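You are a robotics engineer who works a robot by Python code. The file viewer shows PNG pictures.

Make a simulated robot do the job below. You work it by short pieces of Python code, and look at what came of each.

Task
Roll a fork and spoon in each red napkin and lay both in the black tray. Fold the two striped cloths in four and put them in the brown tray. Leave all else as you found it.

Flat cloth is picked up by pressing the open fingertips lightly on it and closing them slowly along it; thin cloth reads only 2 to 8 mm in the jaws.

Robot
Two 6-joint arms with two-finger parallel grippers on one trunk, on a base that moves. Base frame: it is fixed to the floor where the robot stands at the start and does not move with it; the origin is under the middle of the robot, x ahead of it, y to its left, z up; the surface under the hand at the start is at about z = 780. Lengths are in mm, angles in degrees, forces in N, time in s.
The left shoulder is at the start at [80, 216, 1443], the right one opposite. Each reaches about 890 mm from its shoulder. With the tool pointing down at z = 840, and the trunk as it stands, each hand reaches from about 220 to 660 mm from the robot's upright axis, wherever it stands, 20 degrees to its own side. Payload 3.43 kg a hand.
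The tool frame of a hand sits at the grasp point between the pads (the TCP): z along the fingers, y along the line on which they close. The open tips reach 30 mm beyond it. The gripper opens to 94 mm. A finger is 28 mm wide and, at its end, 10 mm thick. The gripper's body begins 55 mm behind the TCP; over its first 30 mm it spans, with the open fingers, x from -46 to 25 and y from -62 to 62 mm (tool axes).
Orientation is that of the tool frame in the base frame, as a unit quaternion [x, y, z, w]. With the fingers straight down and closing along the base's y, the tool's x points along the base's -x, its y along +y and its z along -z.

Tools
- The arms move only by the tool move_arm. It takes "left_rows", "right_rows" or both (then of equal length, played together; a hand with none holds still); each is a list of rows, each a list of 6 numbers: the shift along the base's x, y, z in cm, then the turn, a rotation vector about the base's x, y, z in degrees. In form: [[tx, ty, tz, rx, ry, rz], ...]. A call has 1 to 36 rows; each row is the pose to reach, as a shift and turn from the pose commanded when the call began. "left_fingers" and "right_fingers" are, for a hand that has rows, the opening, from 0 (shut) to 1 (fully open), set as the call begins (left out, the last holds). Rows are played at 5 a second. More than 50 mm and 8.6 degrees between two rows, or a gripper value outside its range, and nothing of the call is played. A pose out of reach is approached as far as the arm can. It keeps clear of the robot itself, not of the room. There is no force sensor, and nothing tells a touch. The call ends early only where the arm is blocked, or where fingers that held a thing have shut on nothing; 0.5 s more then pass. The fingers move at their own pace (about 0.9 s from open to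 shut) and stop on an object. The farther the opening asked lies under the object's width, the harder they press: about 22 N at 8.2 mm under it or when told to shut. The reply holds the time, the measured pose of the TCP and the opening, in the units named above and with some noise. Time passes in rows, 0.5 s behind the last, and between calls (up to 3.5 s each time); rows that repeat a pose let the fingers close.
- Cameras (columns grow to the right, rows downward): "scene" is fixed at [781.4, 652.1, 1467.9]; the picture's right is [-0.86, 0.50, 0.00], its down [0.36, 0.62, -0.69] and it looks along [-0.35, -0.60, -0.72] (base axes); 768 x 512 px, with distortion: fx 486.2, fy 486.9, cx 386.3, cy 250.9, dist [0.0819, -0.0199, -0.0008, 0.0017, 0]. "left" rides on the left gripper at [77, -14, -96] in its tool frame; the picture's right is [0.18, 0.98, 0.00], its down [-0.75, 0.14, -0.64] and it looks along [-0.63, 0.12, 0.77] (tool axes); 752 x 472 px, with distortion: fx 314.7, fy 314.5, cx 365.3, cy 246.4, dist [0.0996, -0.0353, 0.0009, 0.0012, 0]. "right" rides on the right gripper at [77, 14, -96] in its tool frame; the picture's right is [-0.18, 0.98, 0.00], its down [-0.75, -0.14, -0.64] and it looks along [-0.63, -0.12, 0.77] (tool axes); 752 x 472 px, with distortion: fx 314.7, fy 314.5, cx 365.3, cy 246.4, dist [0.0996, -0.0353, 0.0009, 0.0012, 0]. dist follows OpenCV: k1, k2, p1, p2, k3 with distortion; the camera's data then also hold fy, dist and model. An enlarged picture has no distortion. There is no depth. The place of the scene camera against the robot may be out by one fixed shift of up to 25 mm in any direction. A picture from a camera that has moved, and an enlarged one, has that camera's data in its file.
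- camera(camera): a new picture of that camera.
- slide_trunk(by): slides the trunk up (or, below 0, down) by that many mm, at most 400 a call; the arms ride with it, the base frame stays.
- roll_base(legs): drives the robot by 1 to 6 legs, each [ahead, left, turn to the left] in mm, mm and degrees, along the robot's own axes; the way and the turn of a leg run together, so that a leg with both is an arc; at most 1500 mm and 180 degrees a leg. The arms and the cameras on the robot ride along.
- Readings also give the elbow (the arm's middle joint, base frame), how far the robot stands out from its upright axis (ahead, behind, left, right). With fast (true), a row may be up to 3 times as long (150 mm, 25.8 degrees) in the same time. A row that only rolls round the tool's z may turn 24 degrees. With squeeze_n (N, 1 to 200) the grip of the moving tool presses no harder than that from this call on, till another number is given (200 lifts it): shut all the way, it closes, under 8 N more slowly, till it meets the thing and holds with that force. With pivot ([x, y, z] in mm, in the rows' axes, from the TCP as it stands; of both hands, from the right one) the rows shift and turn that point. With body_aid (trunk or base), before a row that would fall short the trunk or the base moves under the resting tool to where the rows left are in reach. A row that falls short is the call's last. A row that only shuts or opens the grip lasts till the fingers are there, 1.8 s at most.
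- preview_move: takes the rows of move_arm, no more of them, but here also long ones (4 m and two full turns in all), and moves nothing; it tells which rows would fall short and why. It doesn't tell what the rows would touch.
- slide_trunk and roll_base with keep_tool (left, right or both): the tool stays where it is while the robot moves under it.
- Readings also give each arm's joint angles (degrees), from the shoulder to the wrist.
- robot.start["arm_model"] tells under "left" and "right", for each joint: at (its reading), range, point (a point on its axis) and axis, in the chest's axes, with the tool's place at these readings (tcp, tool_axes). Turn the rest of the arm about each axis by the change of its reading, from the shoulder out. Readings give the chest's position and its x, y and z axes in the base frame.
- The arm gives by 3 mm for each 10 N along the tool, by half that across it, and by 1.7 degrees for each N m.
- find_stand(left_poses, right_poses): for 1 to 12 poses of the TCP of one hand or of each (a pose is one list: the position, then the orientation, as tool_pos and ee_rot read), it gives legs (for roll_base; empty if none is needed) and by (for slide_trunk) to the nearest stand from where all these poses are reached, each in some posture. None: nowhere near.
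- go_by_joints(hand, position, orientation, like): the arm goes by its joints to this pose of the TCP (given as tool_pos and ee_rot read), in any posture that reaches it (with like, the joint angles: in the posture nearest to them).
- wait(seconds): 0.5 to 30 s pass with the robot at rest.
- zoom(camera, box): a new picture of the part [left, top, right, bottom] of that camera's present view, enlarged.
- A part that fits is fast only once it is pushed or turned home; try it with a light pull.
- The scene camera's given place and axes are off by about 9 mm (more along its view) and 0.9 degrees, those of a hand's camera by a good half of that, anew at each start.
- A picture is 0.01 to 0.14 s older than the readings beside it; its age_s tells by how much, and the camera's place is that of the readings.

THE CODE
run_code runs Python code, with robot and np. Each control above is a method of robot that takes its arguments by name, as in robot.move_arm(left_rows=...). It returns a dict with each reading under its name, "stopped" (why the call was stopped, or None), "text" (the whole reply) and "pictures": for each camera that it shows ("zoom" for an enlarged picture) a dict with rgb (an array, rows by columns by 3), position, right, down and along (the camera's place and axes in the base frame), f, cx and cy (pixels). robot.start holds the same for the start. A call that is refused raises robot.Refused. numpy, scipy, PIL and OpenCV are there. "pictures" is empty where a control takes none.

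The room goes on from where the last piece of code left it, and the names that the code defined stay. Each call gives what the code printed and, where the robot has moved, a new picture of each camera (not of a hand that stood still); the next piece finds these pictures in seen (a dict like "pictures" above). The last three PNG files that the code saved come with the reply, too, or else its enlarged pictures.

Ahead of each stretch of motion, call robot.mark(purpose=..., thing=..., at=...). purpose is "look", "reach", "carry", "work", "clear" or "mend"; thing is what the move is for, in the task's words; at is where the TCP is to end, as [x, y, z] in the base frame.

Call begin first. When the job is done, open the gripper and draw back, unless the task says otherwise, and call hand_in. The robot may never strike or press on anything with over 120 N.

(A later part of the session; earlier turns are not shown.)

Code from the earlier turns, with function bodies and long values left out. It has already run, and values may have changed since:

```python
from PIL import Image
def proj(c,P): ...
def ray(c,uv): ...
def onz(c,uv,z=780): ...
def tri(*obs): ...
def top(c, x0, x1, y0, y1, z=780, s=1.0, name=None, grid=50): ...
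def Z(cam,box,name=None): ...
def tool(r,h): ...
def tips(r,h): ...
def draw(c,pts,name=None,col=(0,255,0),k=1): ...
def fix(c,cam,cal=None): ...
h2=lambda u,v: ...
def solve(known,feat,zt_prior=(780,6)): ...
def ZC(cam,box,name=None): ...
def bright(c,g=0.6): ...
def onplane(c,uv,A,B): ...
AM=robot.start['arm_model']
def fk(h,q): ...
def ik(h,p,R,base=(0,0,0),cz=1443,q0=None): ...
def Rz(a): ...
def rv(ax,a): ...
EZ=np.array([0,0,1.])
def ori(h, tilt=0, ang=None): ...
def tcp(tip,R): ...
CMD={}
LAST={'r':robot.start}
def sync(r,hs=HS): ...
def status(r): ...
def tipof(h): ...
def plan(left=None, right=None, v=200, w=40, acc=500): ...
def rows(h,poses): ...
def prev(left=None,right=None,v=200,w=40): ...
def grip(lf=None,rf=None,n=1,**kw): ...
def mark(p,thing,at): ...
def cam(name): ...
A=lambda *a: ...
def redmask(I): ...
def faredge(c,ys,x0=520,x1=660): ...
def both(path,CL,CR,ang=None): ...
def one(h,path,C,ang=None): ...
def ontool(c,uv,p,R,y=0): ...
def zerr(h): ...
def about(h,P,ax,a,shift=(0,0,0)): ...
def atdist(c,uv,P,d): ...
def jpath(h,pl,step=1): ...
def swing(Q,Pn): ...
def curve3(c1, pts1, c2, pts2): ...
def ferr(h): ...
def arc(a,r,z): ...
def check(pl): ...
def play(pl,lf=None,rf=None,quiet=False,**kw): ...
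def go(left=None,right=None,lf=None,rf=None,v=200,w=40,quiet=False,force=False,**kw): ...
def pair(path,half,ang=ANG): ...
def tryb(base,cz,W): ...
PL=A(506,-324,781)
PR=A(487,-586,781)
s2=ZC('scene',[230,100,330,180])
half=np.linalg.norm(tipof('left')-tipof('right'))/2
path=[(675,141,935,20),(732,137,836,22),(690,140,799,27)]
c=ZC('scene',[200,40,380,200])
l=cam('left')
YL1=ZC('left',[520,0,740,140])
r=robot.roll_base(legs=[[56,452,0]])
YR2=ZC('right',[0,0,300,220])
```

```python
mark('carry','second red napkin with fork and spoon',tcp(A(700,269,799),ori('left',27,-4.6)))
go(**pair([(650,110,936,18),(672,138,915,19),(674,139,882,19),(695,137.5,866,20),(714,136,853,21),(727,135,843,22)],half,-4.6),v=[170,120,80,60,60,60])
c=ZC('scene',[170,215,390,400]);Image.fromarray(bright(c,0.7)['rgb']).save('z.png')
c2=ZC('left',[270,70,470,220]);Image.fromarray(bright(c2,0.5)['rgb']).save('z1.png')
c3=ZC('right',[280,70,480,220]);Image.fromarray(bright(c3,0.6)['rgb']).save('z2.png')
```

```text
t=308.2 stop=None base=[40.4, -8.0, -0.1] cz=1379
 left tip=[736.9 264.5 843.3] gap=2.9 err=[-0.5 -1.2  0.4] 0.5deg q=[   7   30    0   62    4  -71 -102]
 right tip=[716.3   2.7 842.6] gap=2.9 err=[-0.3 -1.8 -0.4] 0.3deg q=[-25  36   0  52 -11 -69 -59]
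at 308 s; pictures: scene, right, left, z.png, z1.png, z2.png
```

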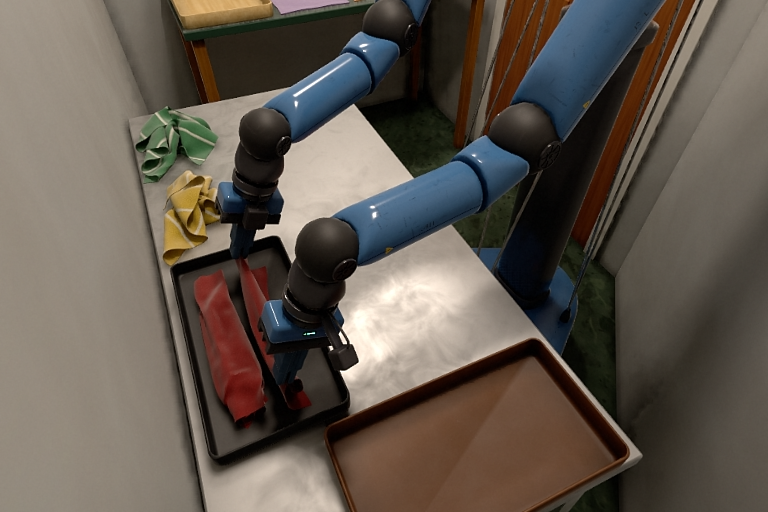

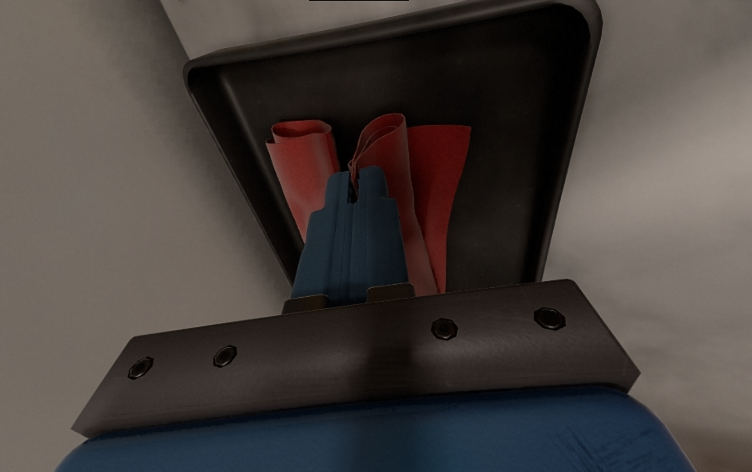

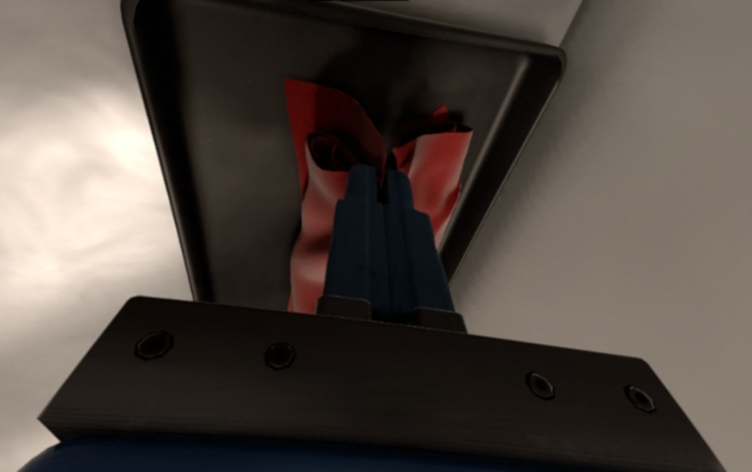

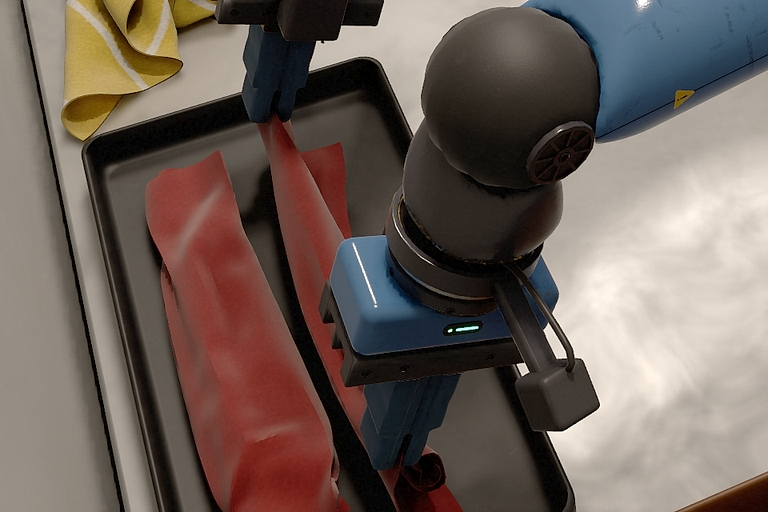

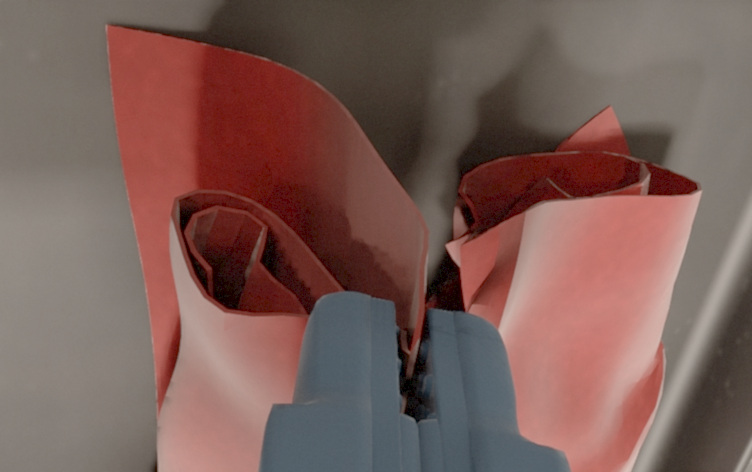

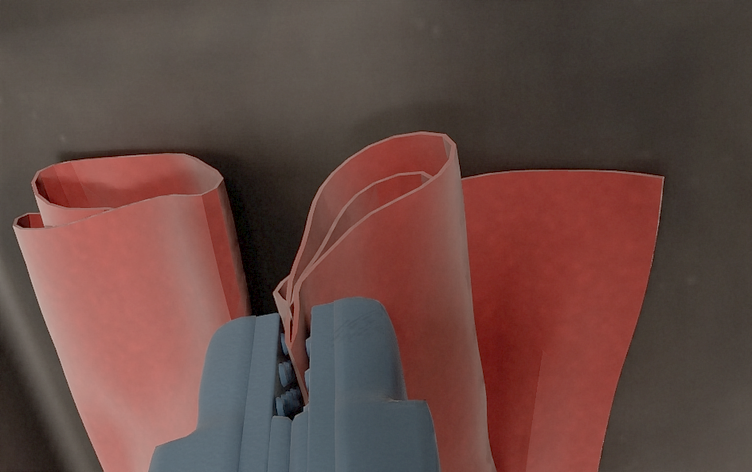

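```python
go(**pair([(731,135,830,22),(723,135.5,818,24),(707,137,807,26),(688,138,799,27)],half,-4.6),v=50)
c=ZC('scene',[170,240,370,450]);Image.fromarray(bright(c,0.7)['rgb']).save('z.png')
c2=ZC('left',[290,70,490,220]);Image.fromarray(bright(c2,0.5)['rgb']).save('z1.png')
c3=ZC('right',[260,70,460,220]);Image.fromarray(bright(c3,0.6)['rgb']).save('z2.png')
```

```text
t=310.5 stop=None base=[40.4, -8.0, -0.1] cz=1379
 left tip=[697.8 267.9 799.7] gap=2.9 err=[-0.7 -0.8  0.7] 0.4deg q=[   8   20    0   69    6  -63 -105]
 right tip=[677.3   6.6 798.5] gap=2.9 err=[-0.1 -0.9 -0.4] 0.2deg q=[-28  27   0  58 -16 -63 -53]
at 311 s; pictures: scene, right, left, z.png, z1.png, z2.png
```

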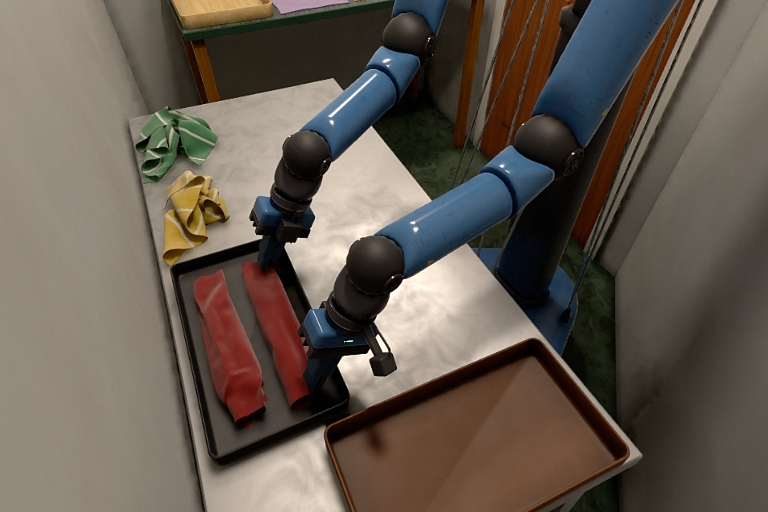

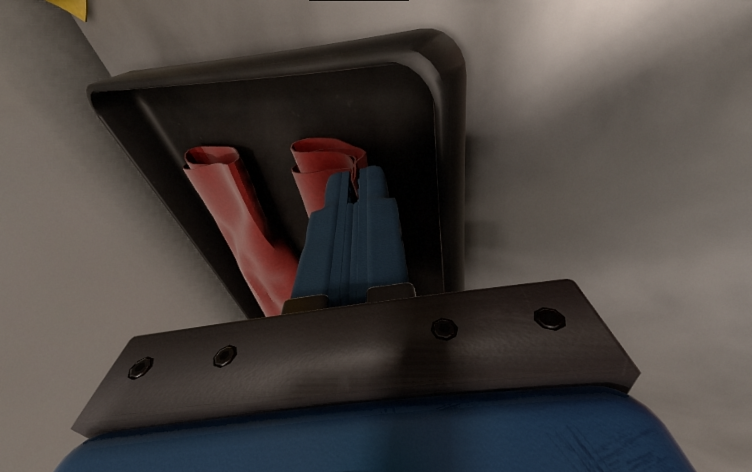

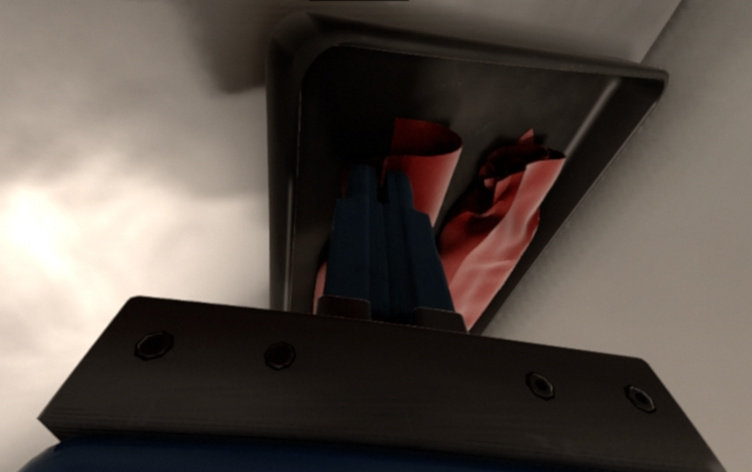

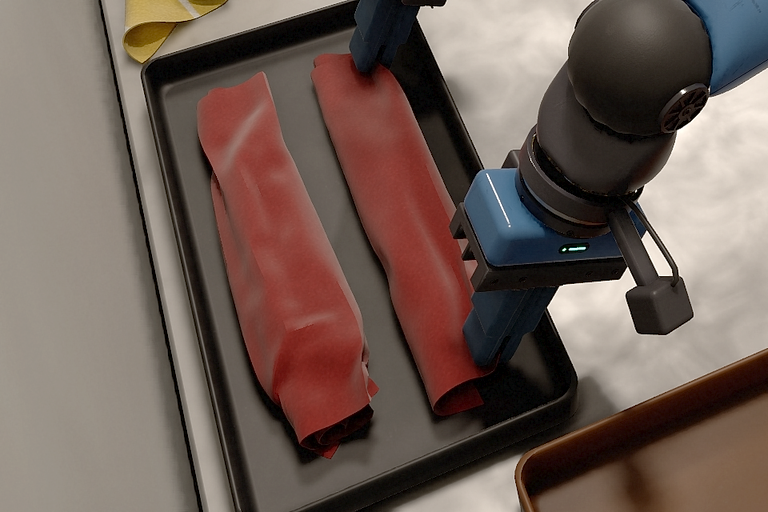

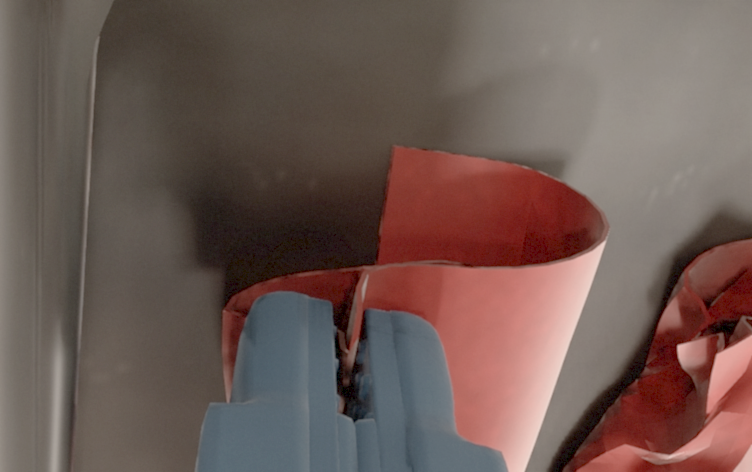

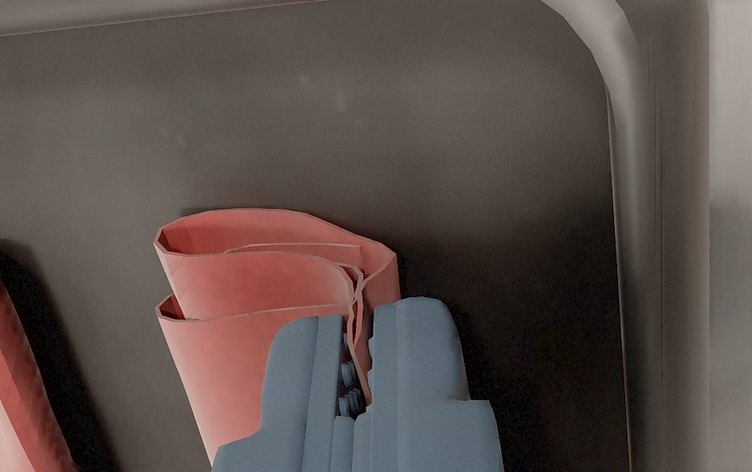

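```python
zl=CMD['left'][1].apply([0,0,1])
mark('clear','second red napkin',tcp(A(650,230,900),ori('left',20,-4.6)))
grip(lf=17,rf=17,quiet=True)
go(left=[(tipof('left')-35*zl,None),(A(660,240,880),ori('left',22,-4.6)),(A(620,130,930),ori('left',15,-4.6))],
   right=[(tipof('right')-35*zl,None),(A(640,-20,880),ori('right',22,-4.6)),(A(620,-130,930),ori('right',15,-4.6))],v=[70,180,200])
c=ZC('scene',[170,240,370,450]);Image.fromarray(bright(c,0.7)['rgb']).save('z.png')
YS=ZC('scene',[140,165,260,270]);Image.fromarray(bright(YS,0.8)['rgb']).resize((1344,896),Image.LANCZOS).save('z1.png')
GS=ZC('scene',[120,100,235,190]);Image.fromarray(bright(GS,0.8)['rgb']).resize((1344,896),Image.LANCZOS).save('z2.png')
```

```text
t=313.7 stop=None base=[40.4, -7.9, -0.1] cz=1379
 left tip=[619.7 129.5 931. ] gap=16.8 err=[-0.5 -0.5  0.9] 0.3deg q=[ -10   18    0  100   -1 -102  -85]
 right tip=[ 619.5 -131.3  929.6] gap=16.9 err=[-0.5 -1.3 -0.4] 0.1deg q=[ -12   18    0   98   -4 -102  -74]
at 314 s; pictures: scene, right, left, z.png, z1.png, z2.png
```

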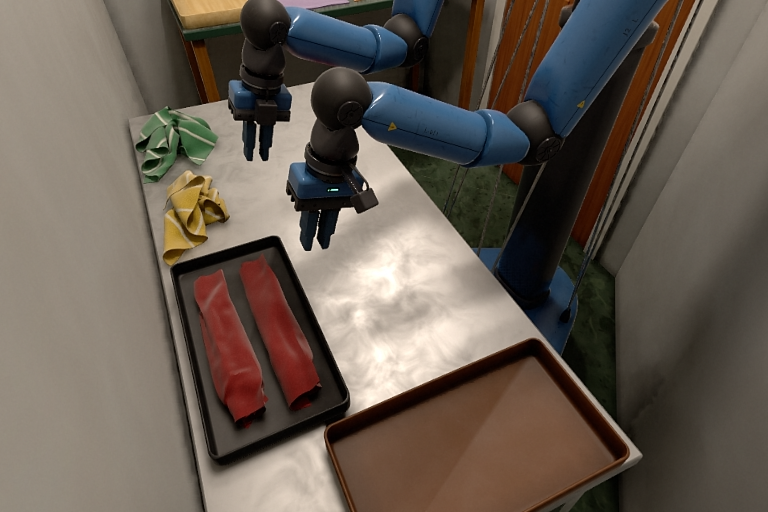

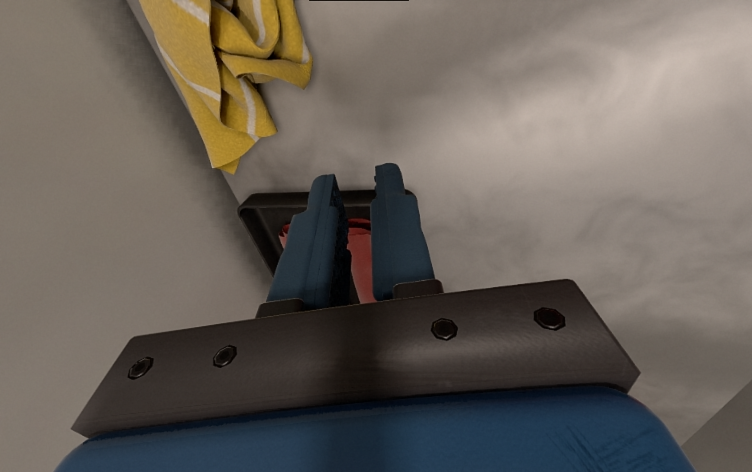

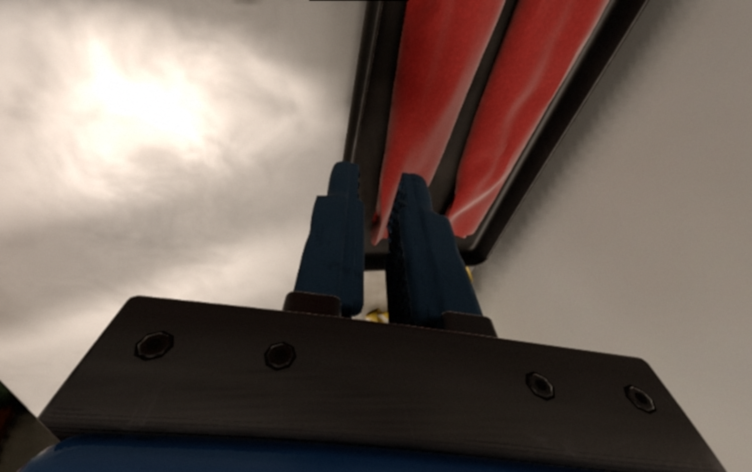

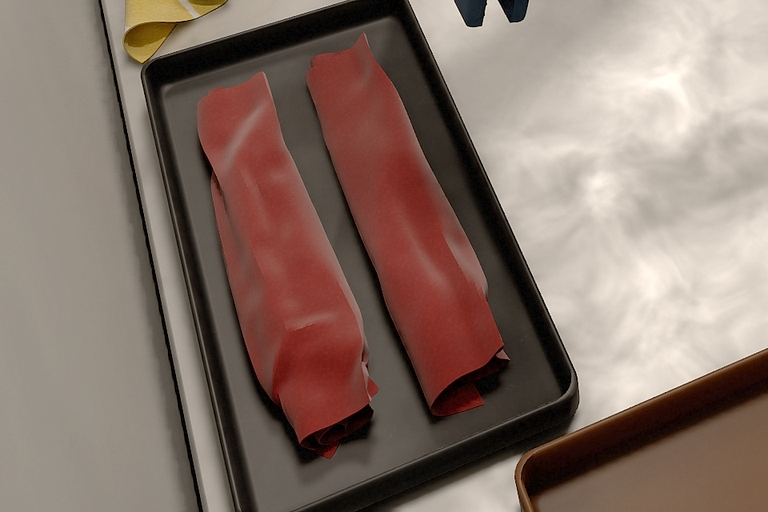

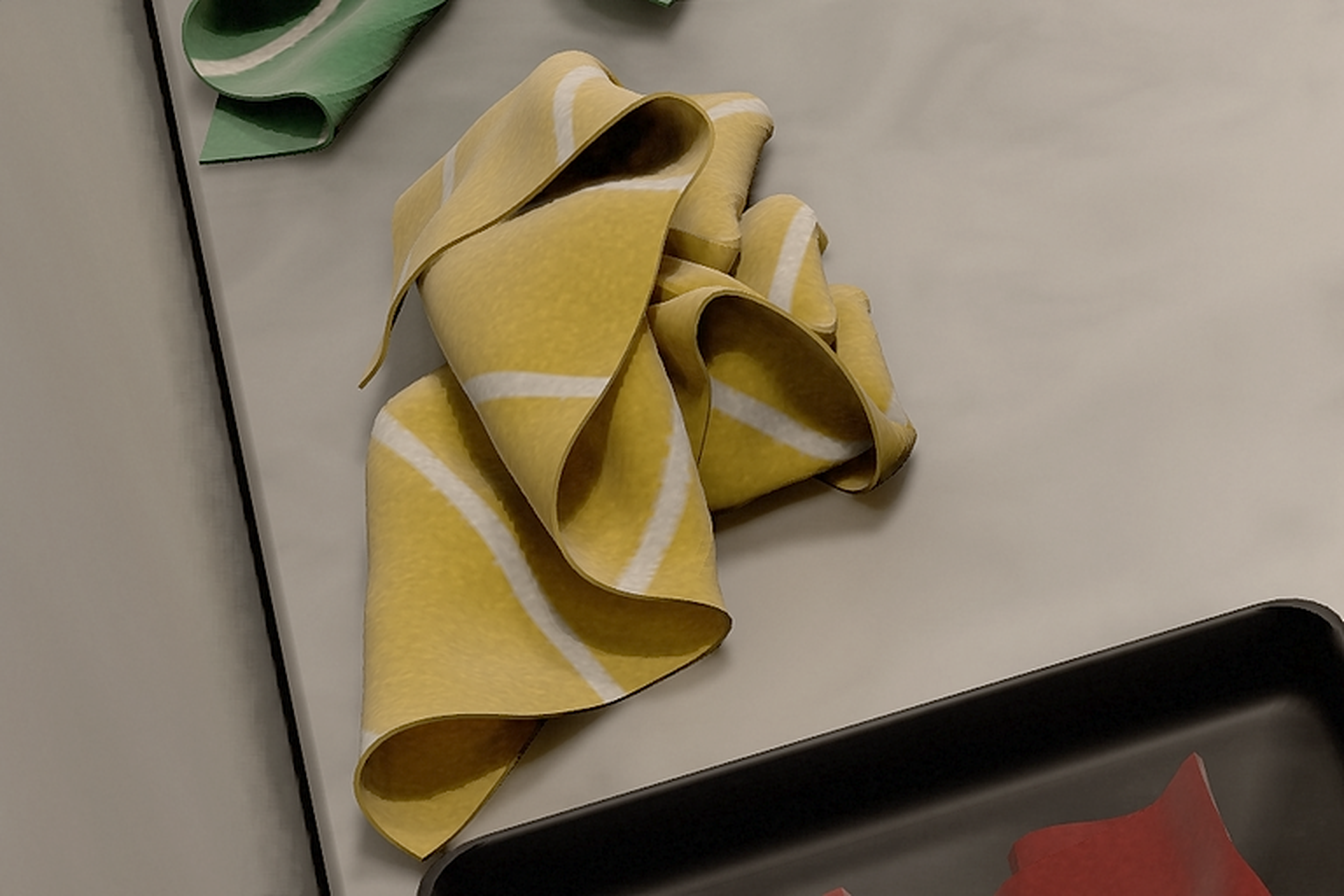

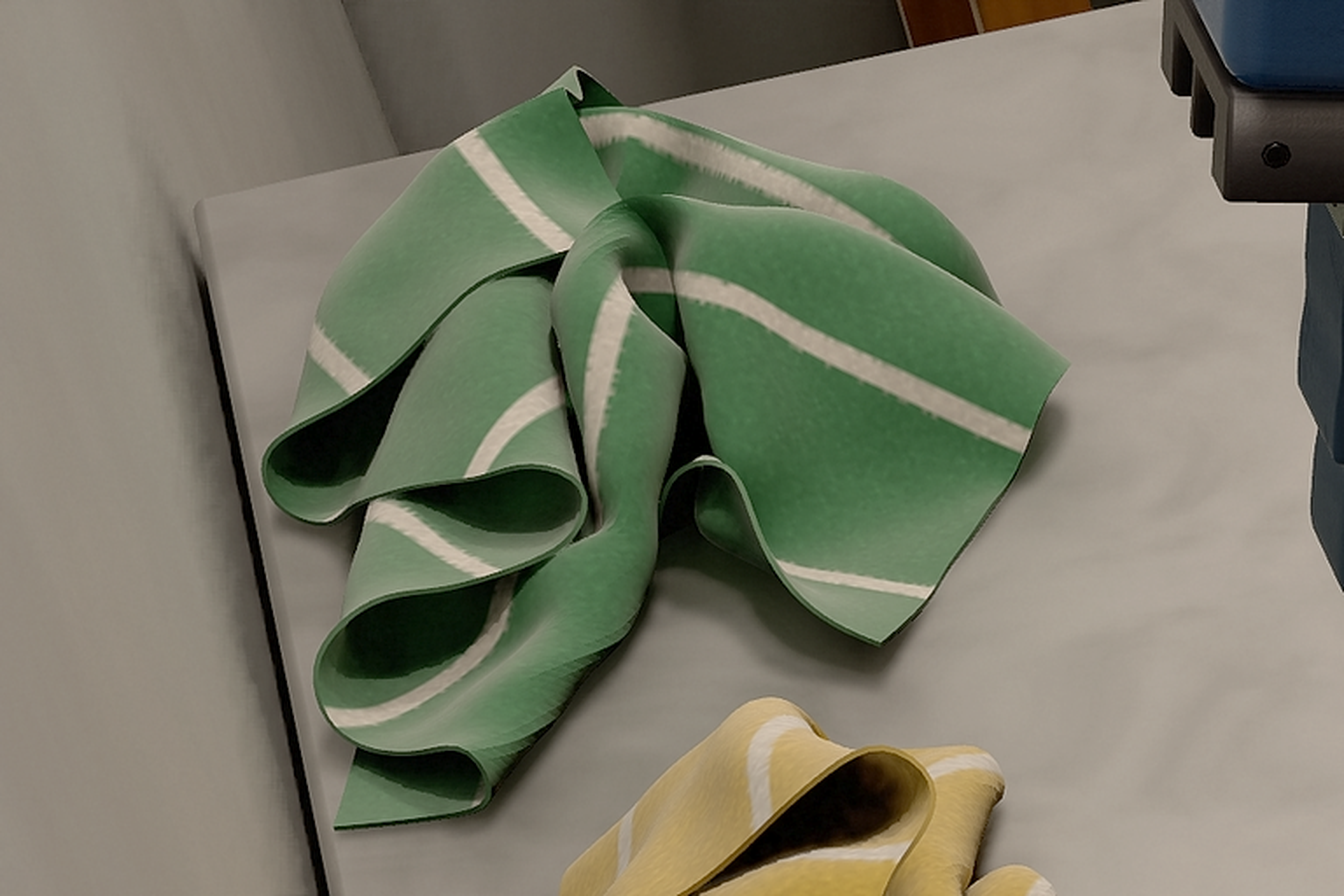

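```python
YR3=ZC('right',[130,0,340,190]);Image.fromarray(bright(YR3,0.7)['rgb']).resize((1504,944),Image.LANCZOS).save('z1.png')
Image.fromarray(bright(YR2,0.7)['rgb']).resize((1504,944),Image.LANCZOS).save('z2.png')
Image.fromarray(bright(YL1,0.7)['rgb']).resize((1504,944),Image.LANCZOS).save('z3.png')
k=768/1344
print('C2',tri((YS,(423*k,858*k)),(YR2,(440,388))))
print('C1',tri((YS,(362*k,387*k)),(YR2,(215,70))))
```

```text
C2 (array([823.9, -86.3, 785.3]), [np.float64(0.2), np.float64(0.2)])
C1 (array([ 802.8, -236.5,  800.7]), [np.float64(4.3), np.float64(4.3)])
at 314 s; pictures: z1.png, z2.png, z3.png
```

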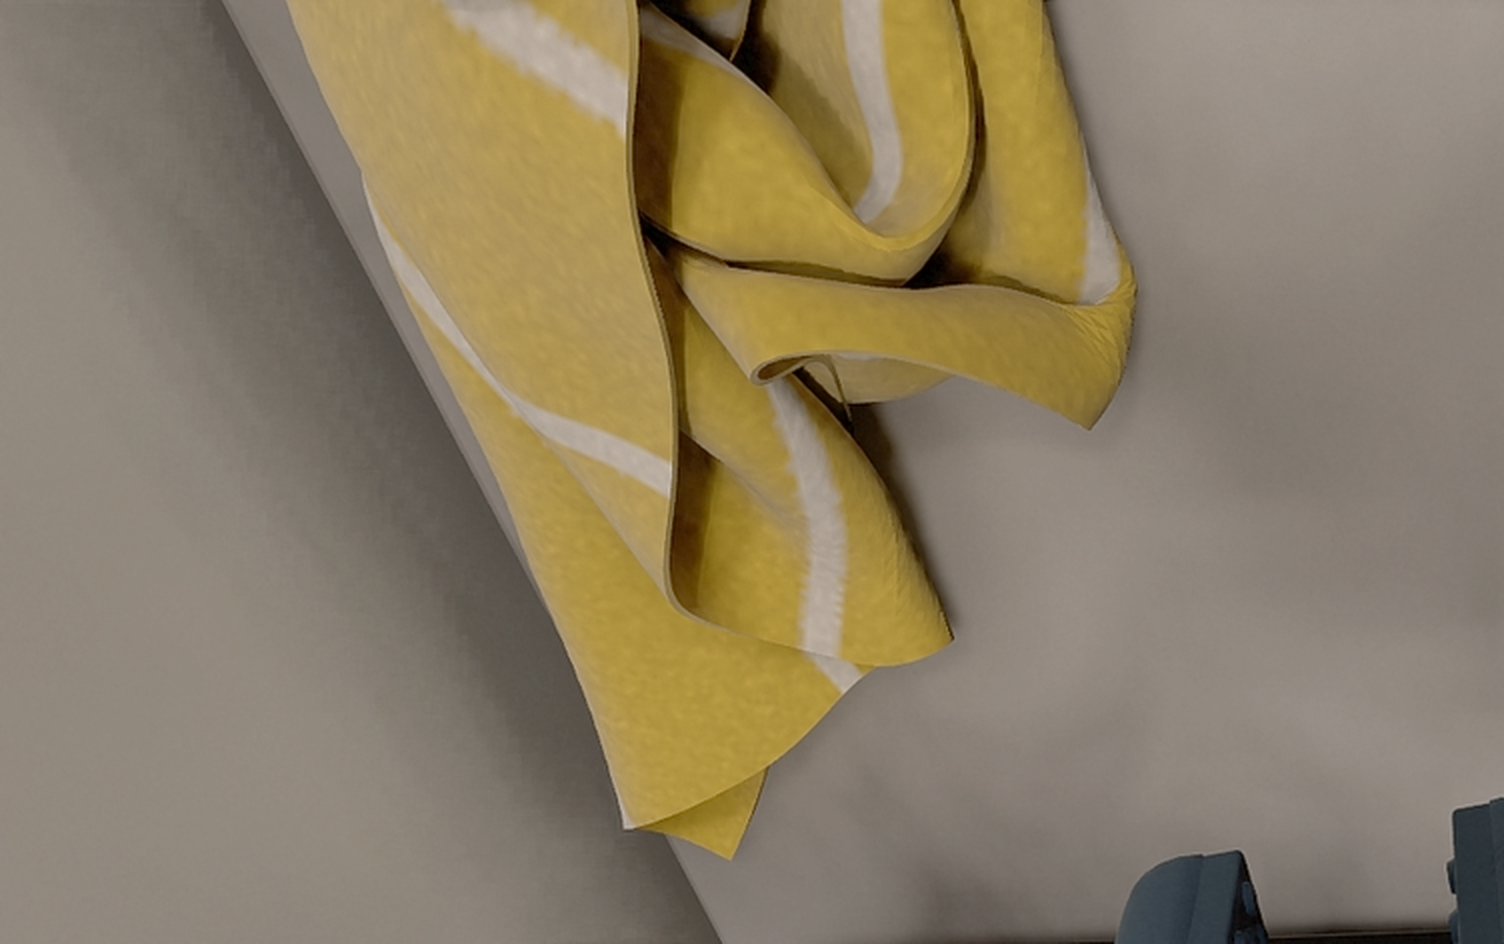

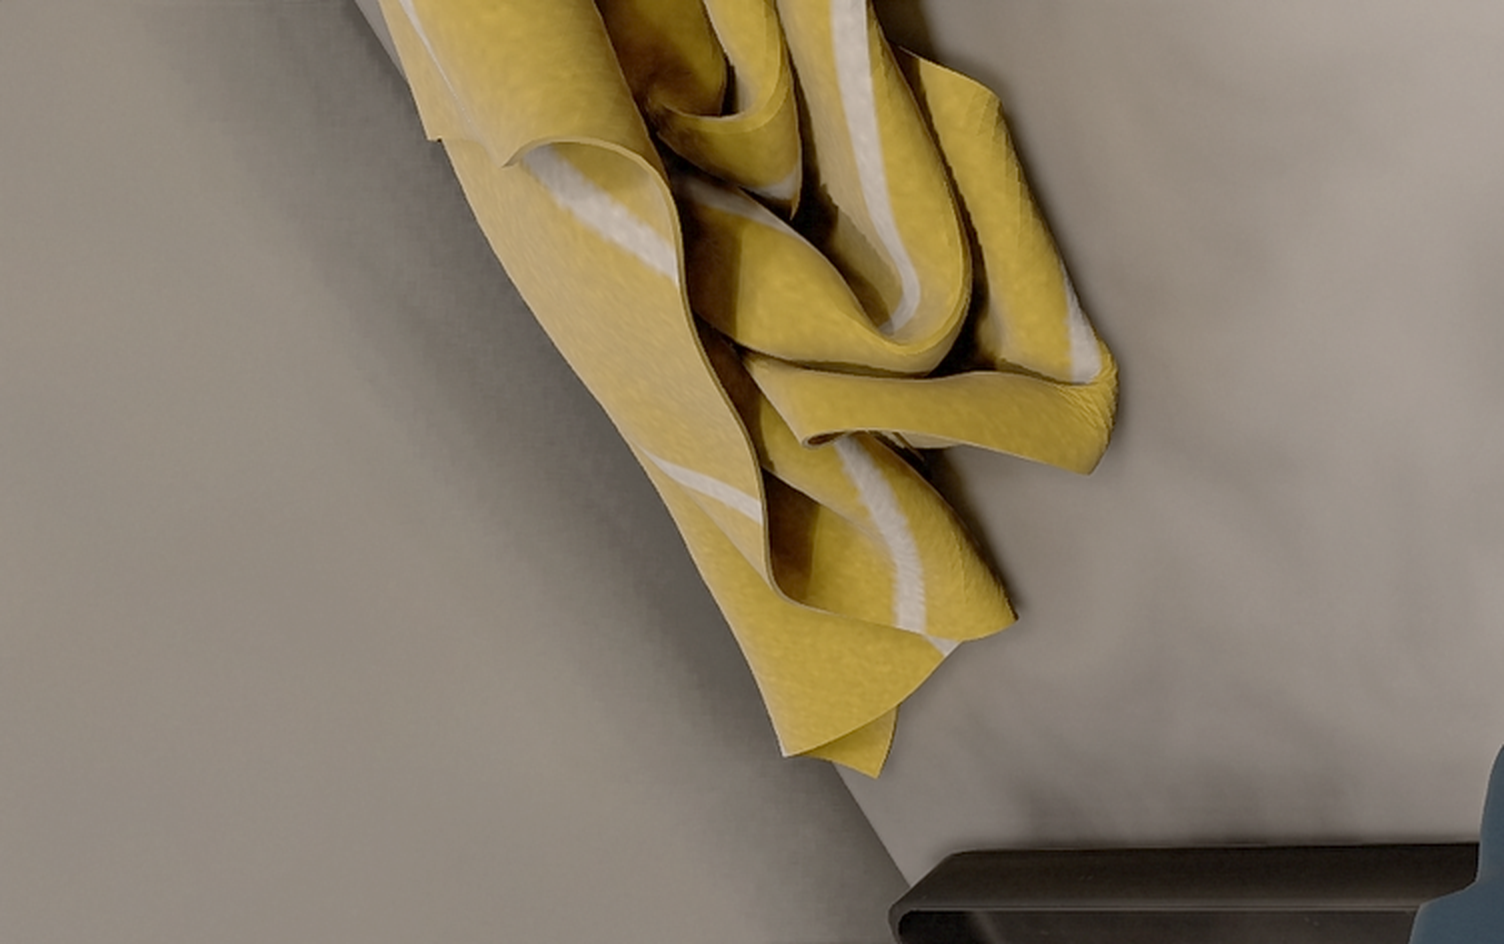

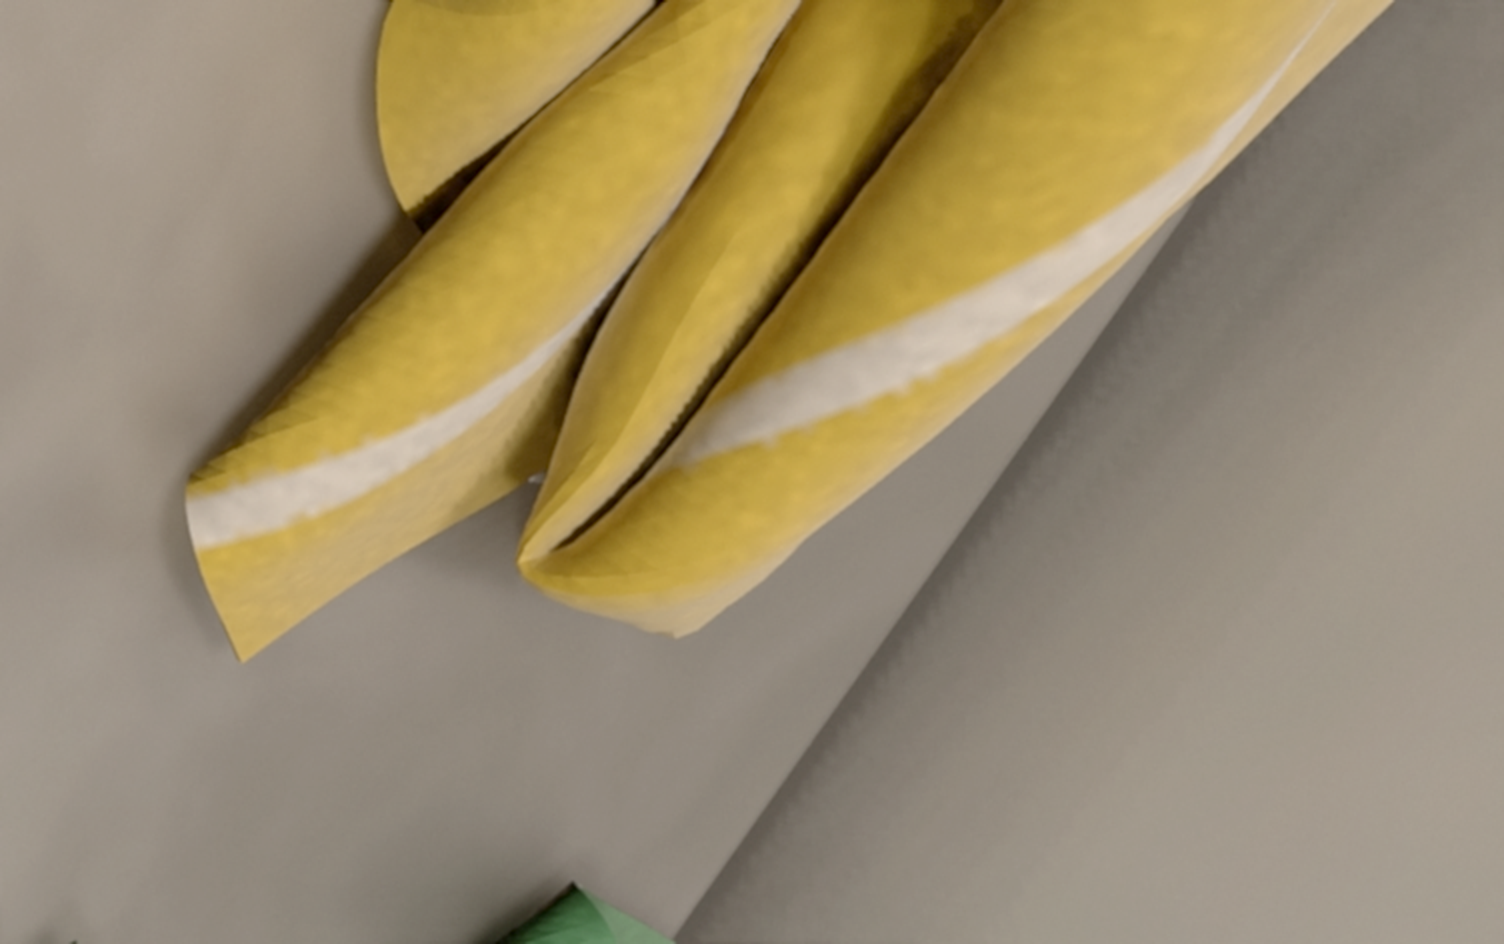

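```python
k=768/1344
prs=[((560,170),(505,163)),((660,95),(590,142)),((712,130),(665,185)),((685,185),(678,270)),((650,310),(740,420)),((605,385),(762,512)),((558,510),(775,590)),((630,592),(910,630)),((730,620),(1017,620)),((615,697),(945,652)),((368,735),(785,752)),((423,858),(878,777))]
P=[]
for a,b in prs:
    p,e=tri((YS,(a[0]*k,a[1]*k)),(YR2,(b[0]/2,b[1]/2)));P.append(p);print(a,p,e[0])
P=np.array(P);print(np.round(np.linalg.norm(np.diff(P,axis=0),axis=1)))
print(onz(YS,[(362*k,387*k)],782),onz(YS,[(362*k,387*k)],800))
print('third corner? ',onz(YL1,[(121,330)],782))
```

```text
(560, 170) [ 742.  -228.5  844.1] 0.4
(660, 95) [ 714.  -227.7  854.2] 2.8
(712, 130) [ 707.4 -218.8  849.2] 0.5
(685, 185) [ 718.4 -207.7  845.4] 0.2
(650, 310) [ 737.  -182.7  834.2] 1.0
(605, 385) [ 752.  -166.1  829.9] 0.2
(558, 510) [ 773.  -147.   818.1] 2.7
(630, 592) [ 764.1 -128.9  801.9] 0.6
(730, 620) [ 745.9 -122.8  789.2] 0.1
(615, 697) [ 775.6 -116.5  785.1] 0.9
(368, 735) [ 824.3 -105.8  806. ] 0.8
(423, 858) [824.  -86.1 785.7] 0.0
[30. 12. 16. 33. 23. 31. 26. 23. 31. 54. 28.]
[[ 800.9 -254.9  782. ]] [[ 800.6 -231.3  800. ]]
third corner?  [[ 709.1 -327.4  782. ]]
at 314 s; pictures: none, as the robot has not moved
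```

```python
mark('reach','yellow striped cloth',A(700,-327,815))
r=robot.roll_base(legs=[[-35,-225,0]]);sync(r);status(r)
YR4=ZC('right',[40,60,340,300]);Image.fromarray(bright(YR4,0.7)['rgb']).resize((1504,944),Image.LANCZOS).save('z1.png')
YL4=ZC('left',[410,100,710,320]);Image.fromarray(bright(YL4,0.7)['rgb']).resize((1504,944),Image.LANCZOS).save('z2.png')
```

```text
t=315.8 stop=None base=[2.6, -231.1, -0.4] cz=1379
 left tip=[583.8 -93.4 930.4] gap=16.8 err=[0. 0. 0.] 0.0deg q=[  -9   18    0  100   -1 -102  -85]
 right tip=[ 583.7 -353.8  929.5] gap=16.9 err=[0. 0. 0.] 0.0deg q=[ -13   18    0   98   -4 -102  -74]
at 316 s; pictures: scene, right, left, z1.png, z2.png
```

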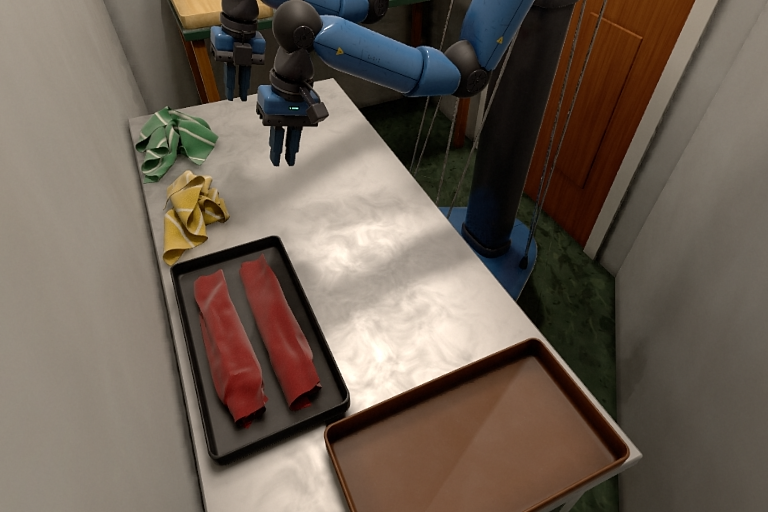

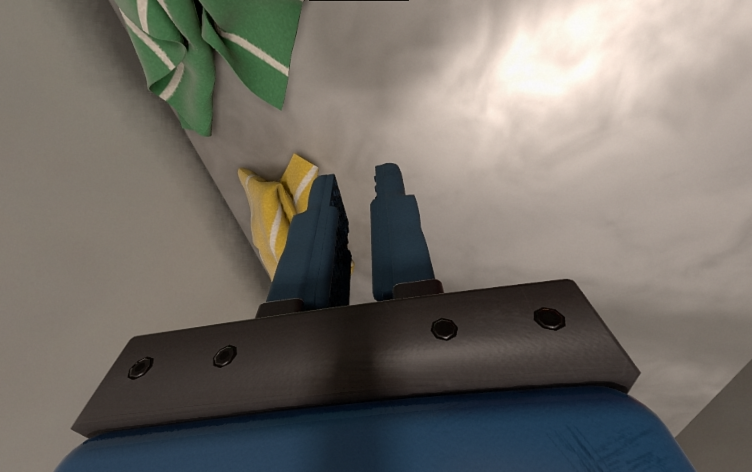

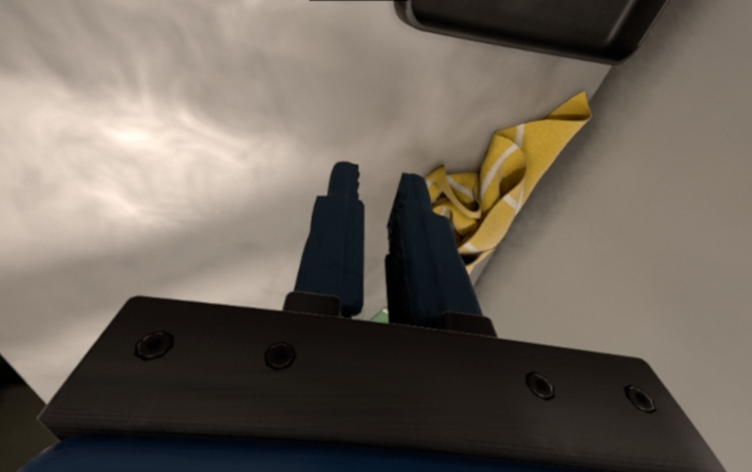

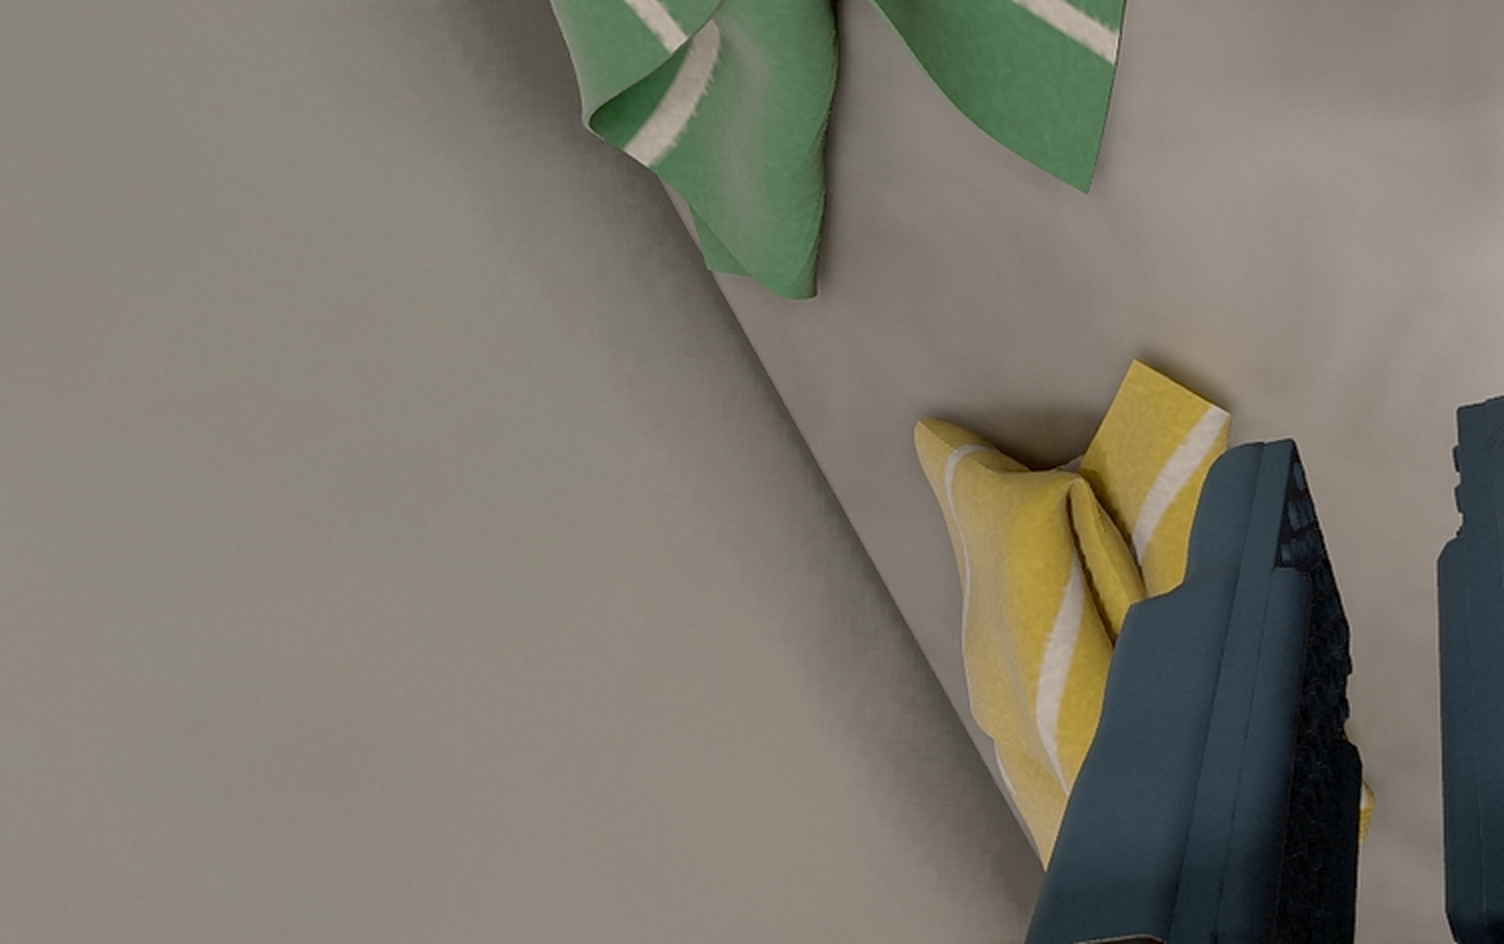

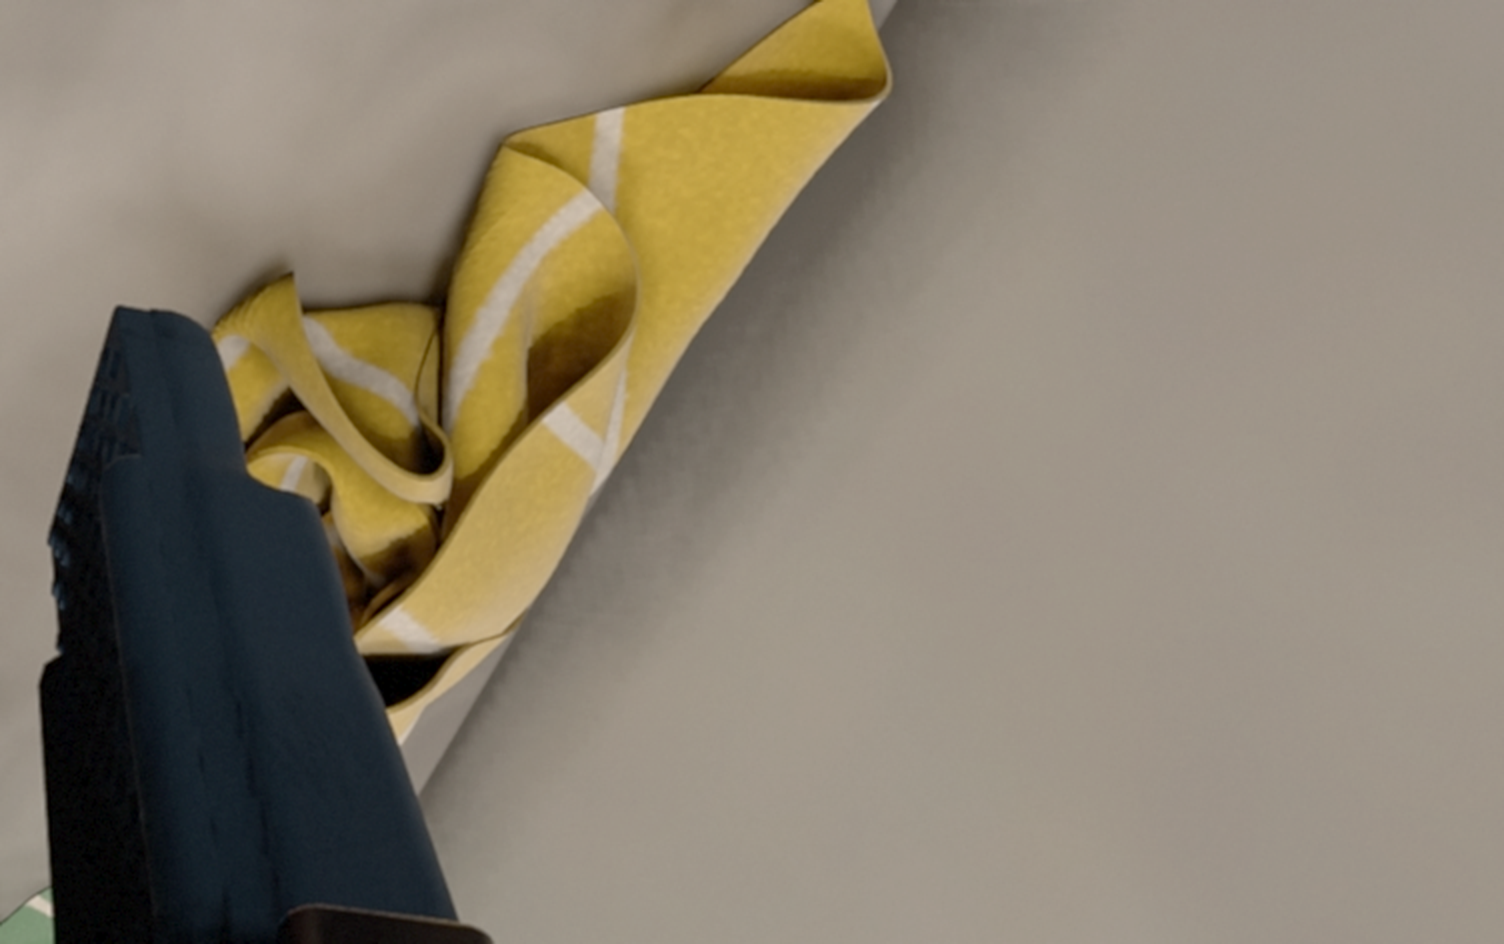

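```python
def T2(c1,a,c2,b,k1=.5,k2=.5): 
    p,e=tri((c1,(a[0]*k1,a[1]*k1)),(c2,(b[0]*k2,b[1]*k2)));print(p,e[0]);return p
C3=T2(YR4,(1135,360),YL1,(240,660))
S3=T2(YR4,(1220,411),YL1,(195,522))
S3b=T2(YR4,(1220,411),YS,(762,108),.5,k)
E3=T2(YR4,(1080,468),YL1,(535,478))
N1=T2(YR4,(1078,478),YL1,(520,568))
N2=T2(YR4,(918,422),YL1,(680,635))
print('stripe');curve3(YR4,[(1190/2,450/2),(1160/2,500/2),(1140/2,555/2)],YL1,np.array([(195,522),(300,495),(420,440),(520,375),(600,305)])/2)
```

```text
[ 702.3 -325.   789.8] 0.8
[ 685.6 -308.8  789.6] 0.6
[ 686.4 -307.8  788.6] 0.5
[ 729.9 -300.2  793.7] 0.2
[ 717.4 -306.6  810.8] 0.7
[ 772.7 -318.6  791.1] 0.5
stripe
(595.0, 225.0) (array([ 694.2, -302.6,  796.5]), [np.float64(0.1), np.float64(0.1)])
(580.0, 250.0) (array([ 705.3, -292.5,  801.5]), [np.float64(0.0), np.float64(0.0)])
(570.0, 277.5) (array([ 715.5, -279.4,  804.5]), [np.float64(0.5), np.float64(0.5)])
at 316 s; pictures: none, as the robot has not moved
```

```python
sync(LAST['r'])
for t in (0,5,8,12):
    R=ori('right',t,-2)
    print(t,ik('right',tcp(A(703,-323,784.5),R),R,(2.6,-231,-0.4),1379,LAST['r']['right_joint angles']))
print(np.array(AM['right']['range']),np.array(AM['left']['range']))
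```

```text
0 (array([-1.16846892e+01,  5.36340925e+01,  0.00000000e+00,  1.25042270e+01,
        5.46394901e-03, -5.98732329e+01, -7.67138415e+01]), 34.454416041006944)
5 (array([-12.10295076,  53.05684312,   0.        ,  12.51751499,
        -1.33456965, -56.79179864, -75.69070279]), 22.17887826655032)
8 (array([-12.37411919,  52.67856355,   0.        ,  12.49717034,
        -2.26037829, -54.81528577, -74.93512734]), 15.028324022287887)
12 (array([-12.7636683 ,  52.10149287,   0.        ,  12.49640522,
        -3.68258316, -52.04037593, -73.71552367]), 5.7909371429185015)
[[-107.  107.]
 [ -66.  124.]
 [   0.    0.]
 [   2.  147.]
 [-164.  164.]
 [-115.  115.]
 [-172.  172.]] [[-107.  107.]
 [ -66.  124.]
 [   0.    0.]
 [   2.  147.]
 [-164.  164.]
 [-115.  115.]
 [-172.  172.]]
at 316 s; pictures: none, as the robot has not moved
```

```python
mark('reach','corner of the yellow striped cloth',A(700,-323,815))
r=robot.roll_base(legs=[[55,0,0]]);sync(r);status(r)
Rg=ori('right',7,-2)
go(right=[(A(685,-335,870),None),(A(702,-325,826),Rg)],rf=44,v=[150,100])
R5=ZC('right',[250,60,490,260]);Image.fromarray(bright(R5,0.7)['rgb']).resize((1504,944),Image.LANCZOS).save('z1.png')
```

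```text
t=317.1 stop=None base=[55.8, -230.1, -0.3] cz=1379
 left tip=[636.2 -95.9 932.4] gap=16.8 err=[0. 0. 0.] 0.0deg q=[  -9   18    0  100   -1 -102  -85]
 right tip=[ 636.  -356.2  930.9] gap=16.9 err=[0. 0. 0.] 0.0deg q=[ -13   18    0   98   -4 -102  -74]
t=319.8 stop=None base=[56.3, -230.1, -0.3] cz=1379
 left tip=[638.7 -96.3 931.1] gap=16.8 err=[ 2.6 -0.5 -1.3] 0.1deg q=[  -9   18    0  100   -1 -102  -85]
 right tip=[ 704.1 -326.4  824.5] gap=43.9 err=[ 2.1 -1.3 -1.5] 0.1deg q=[-13  34   0  55  -2 -82 -75]
at 320 s; pictures: scene, right, left, z1.png
```

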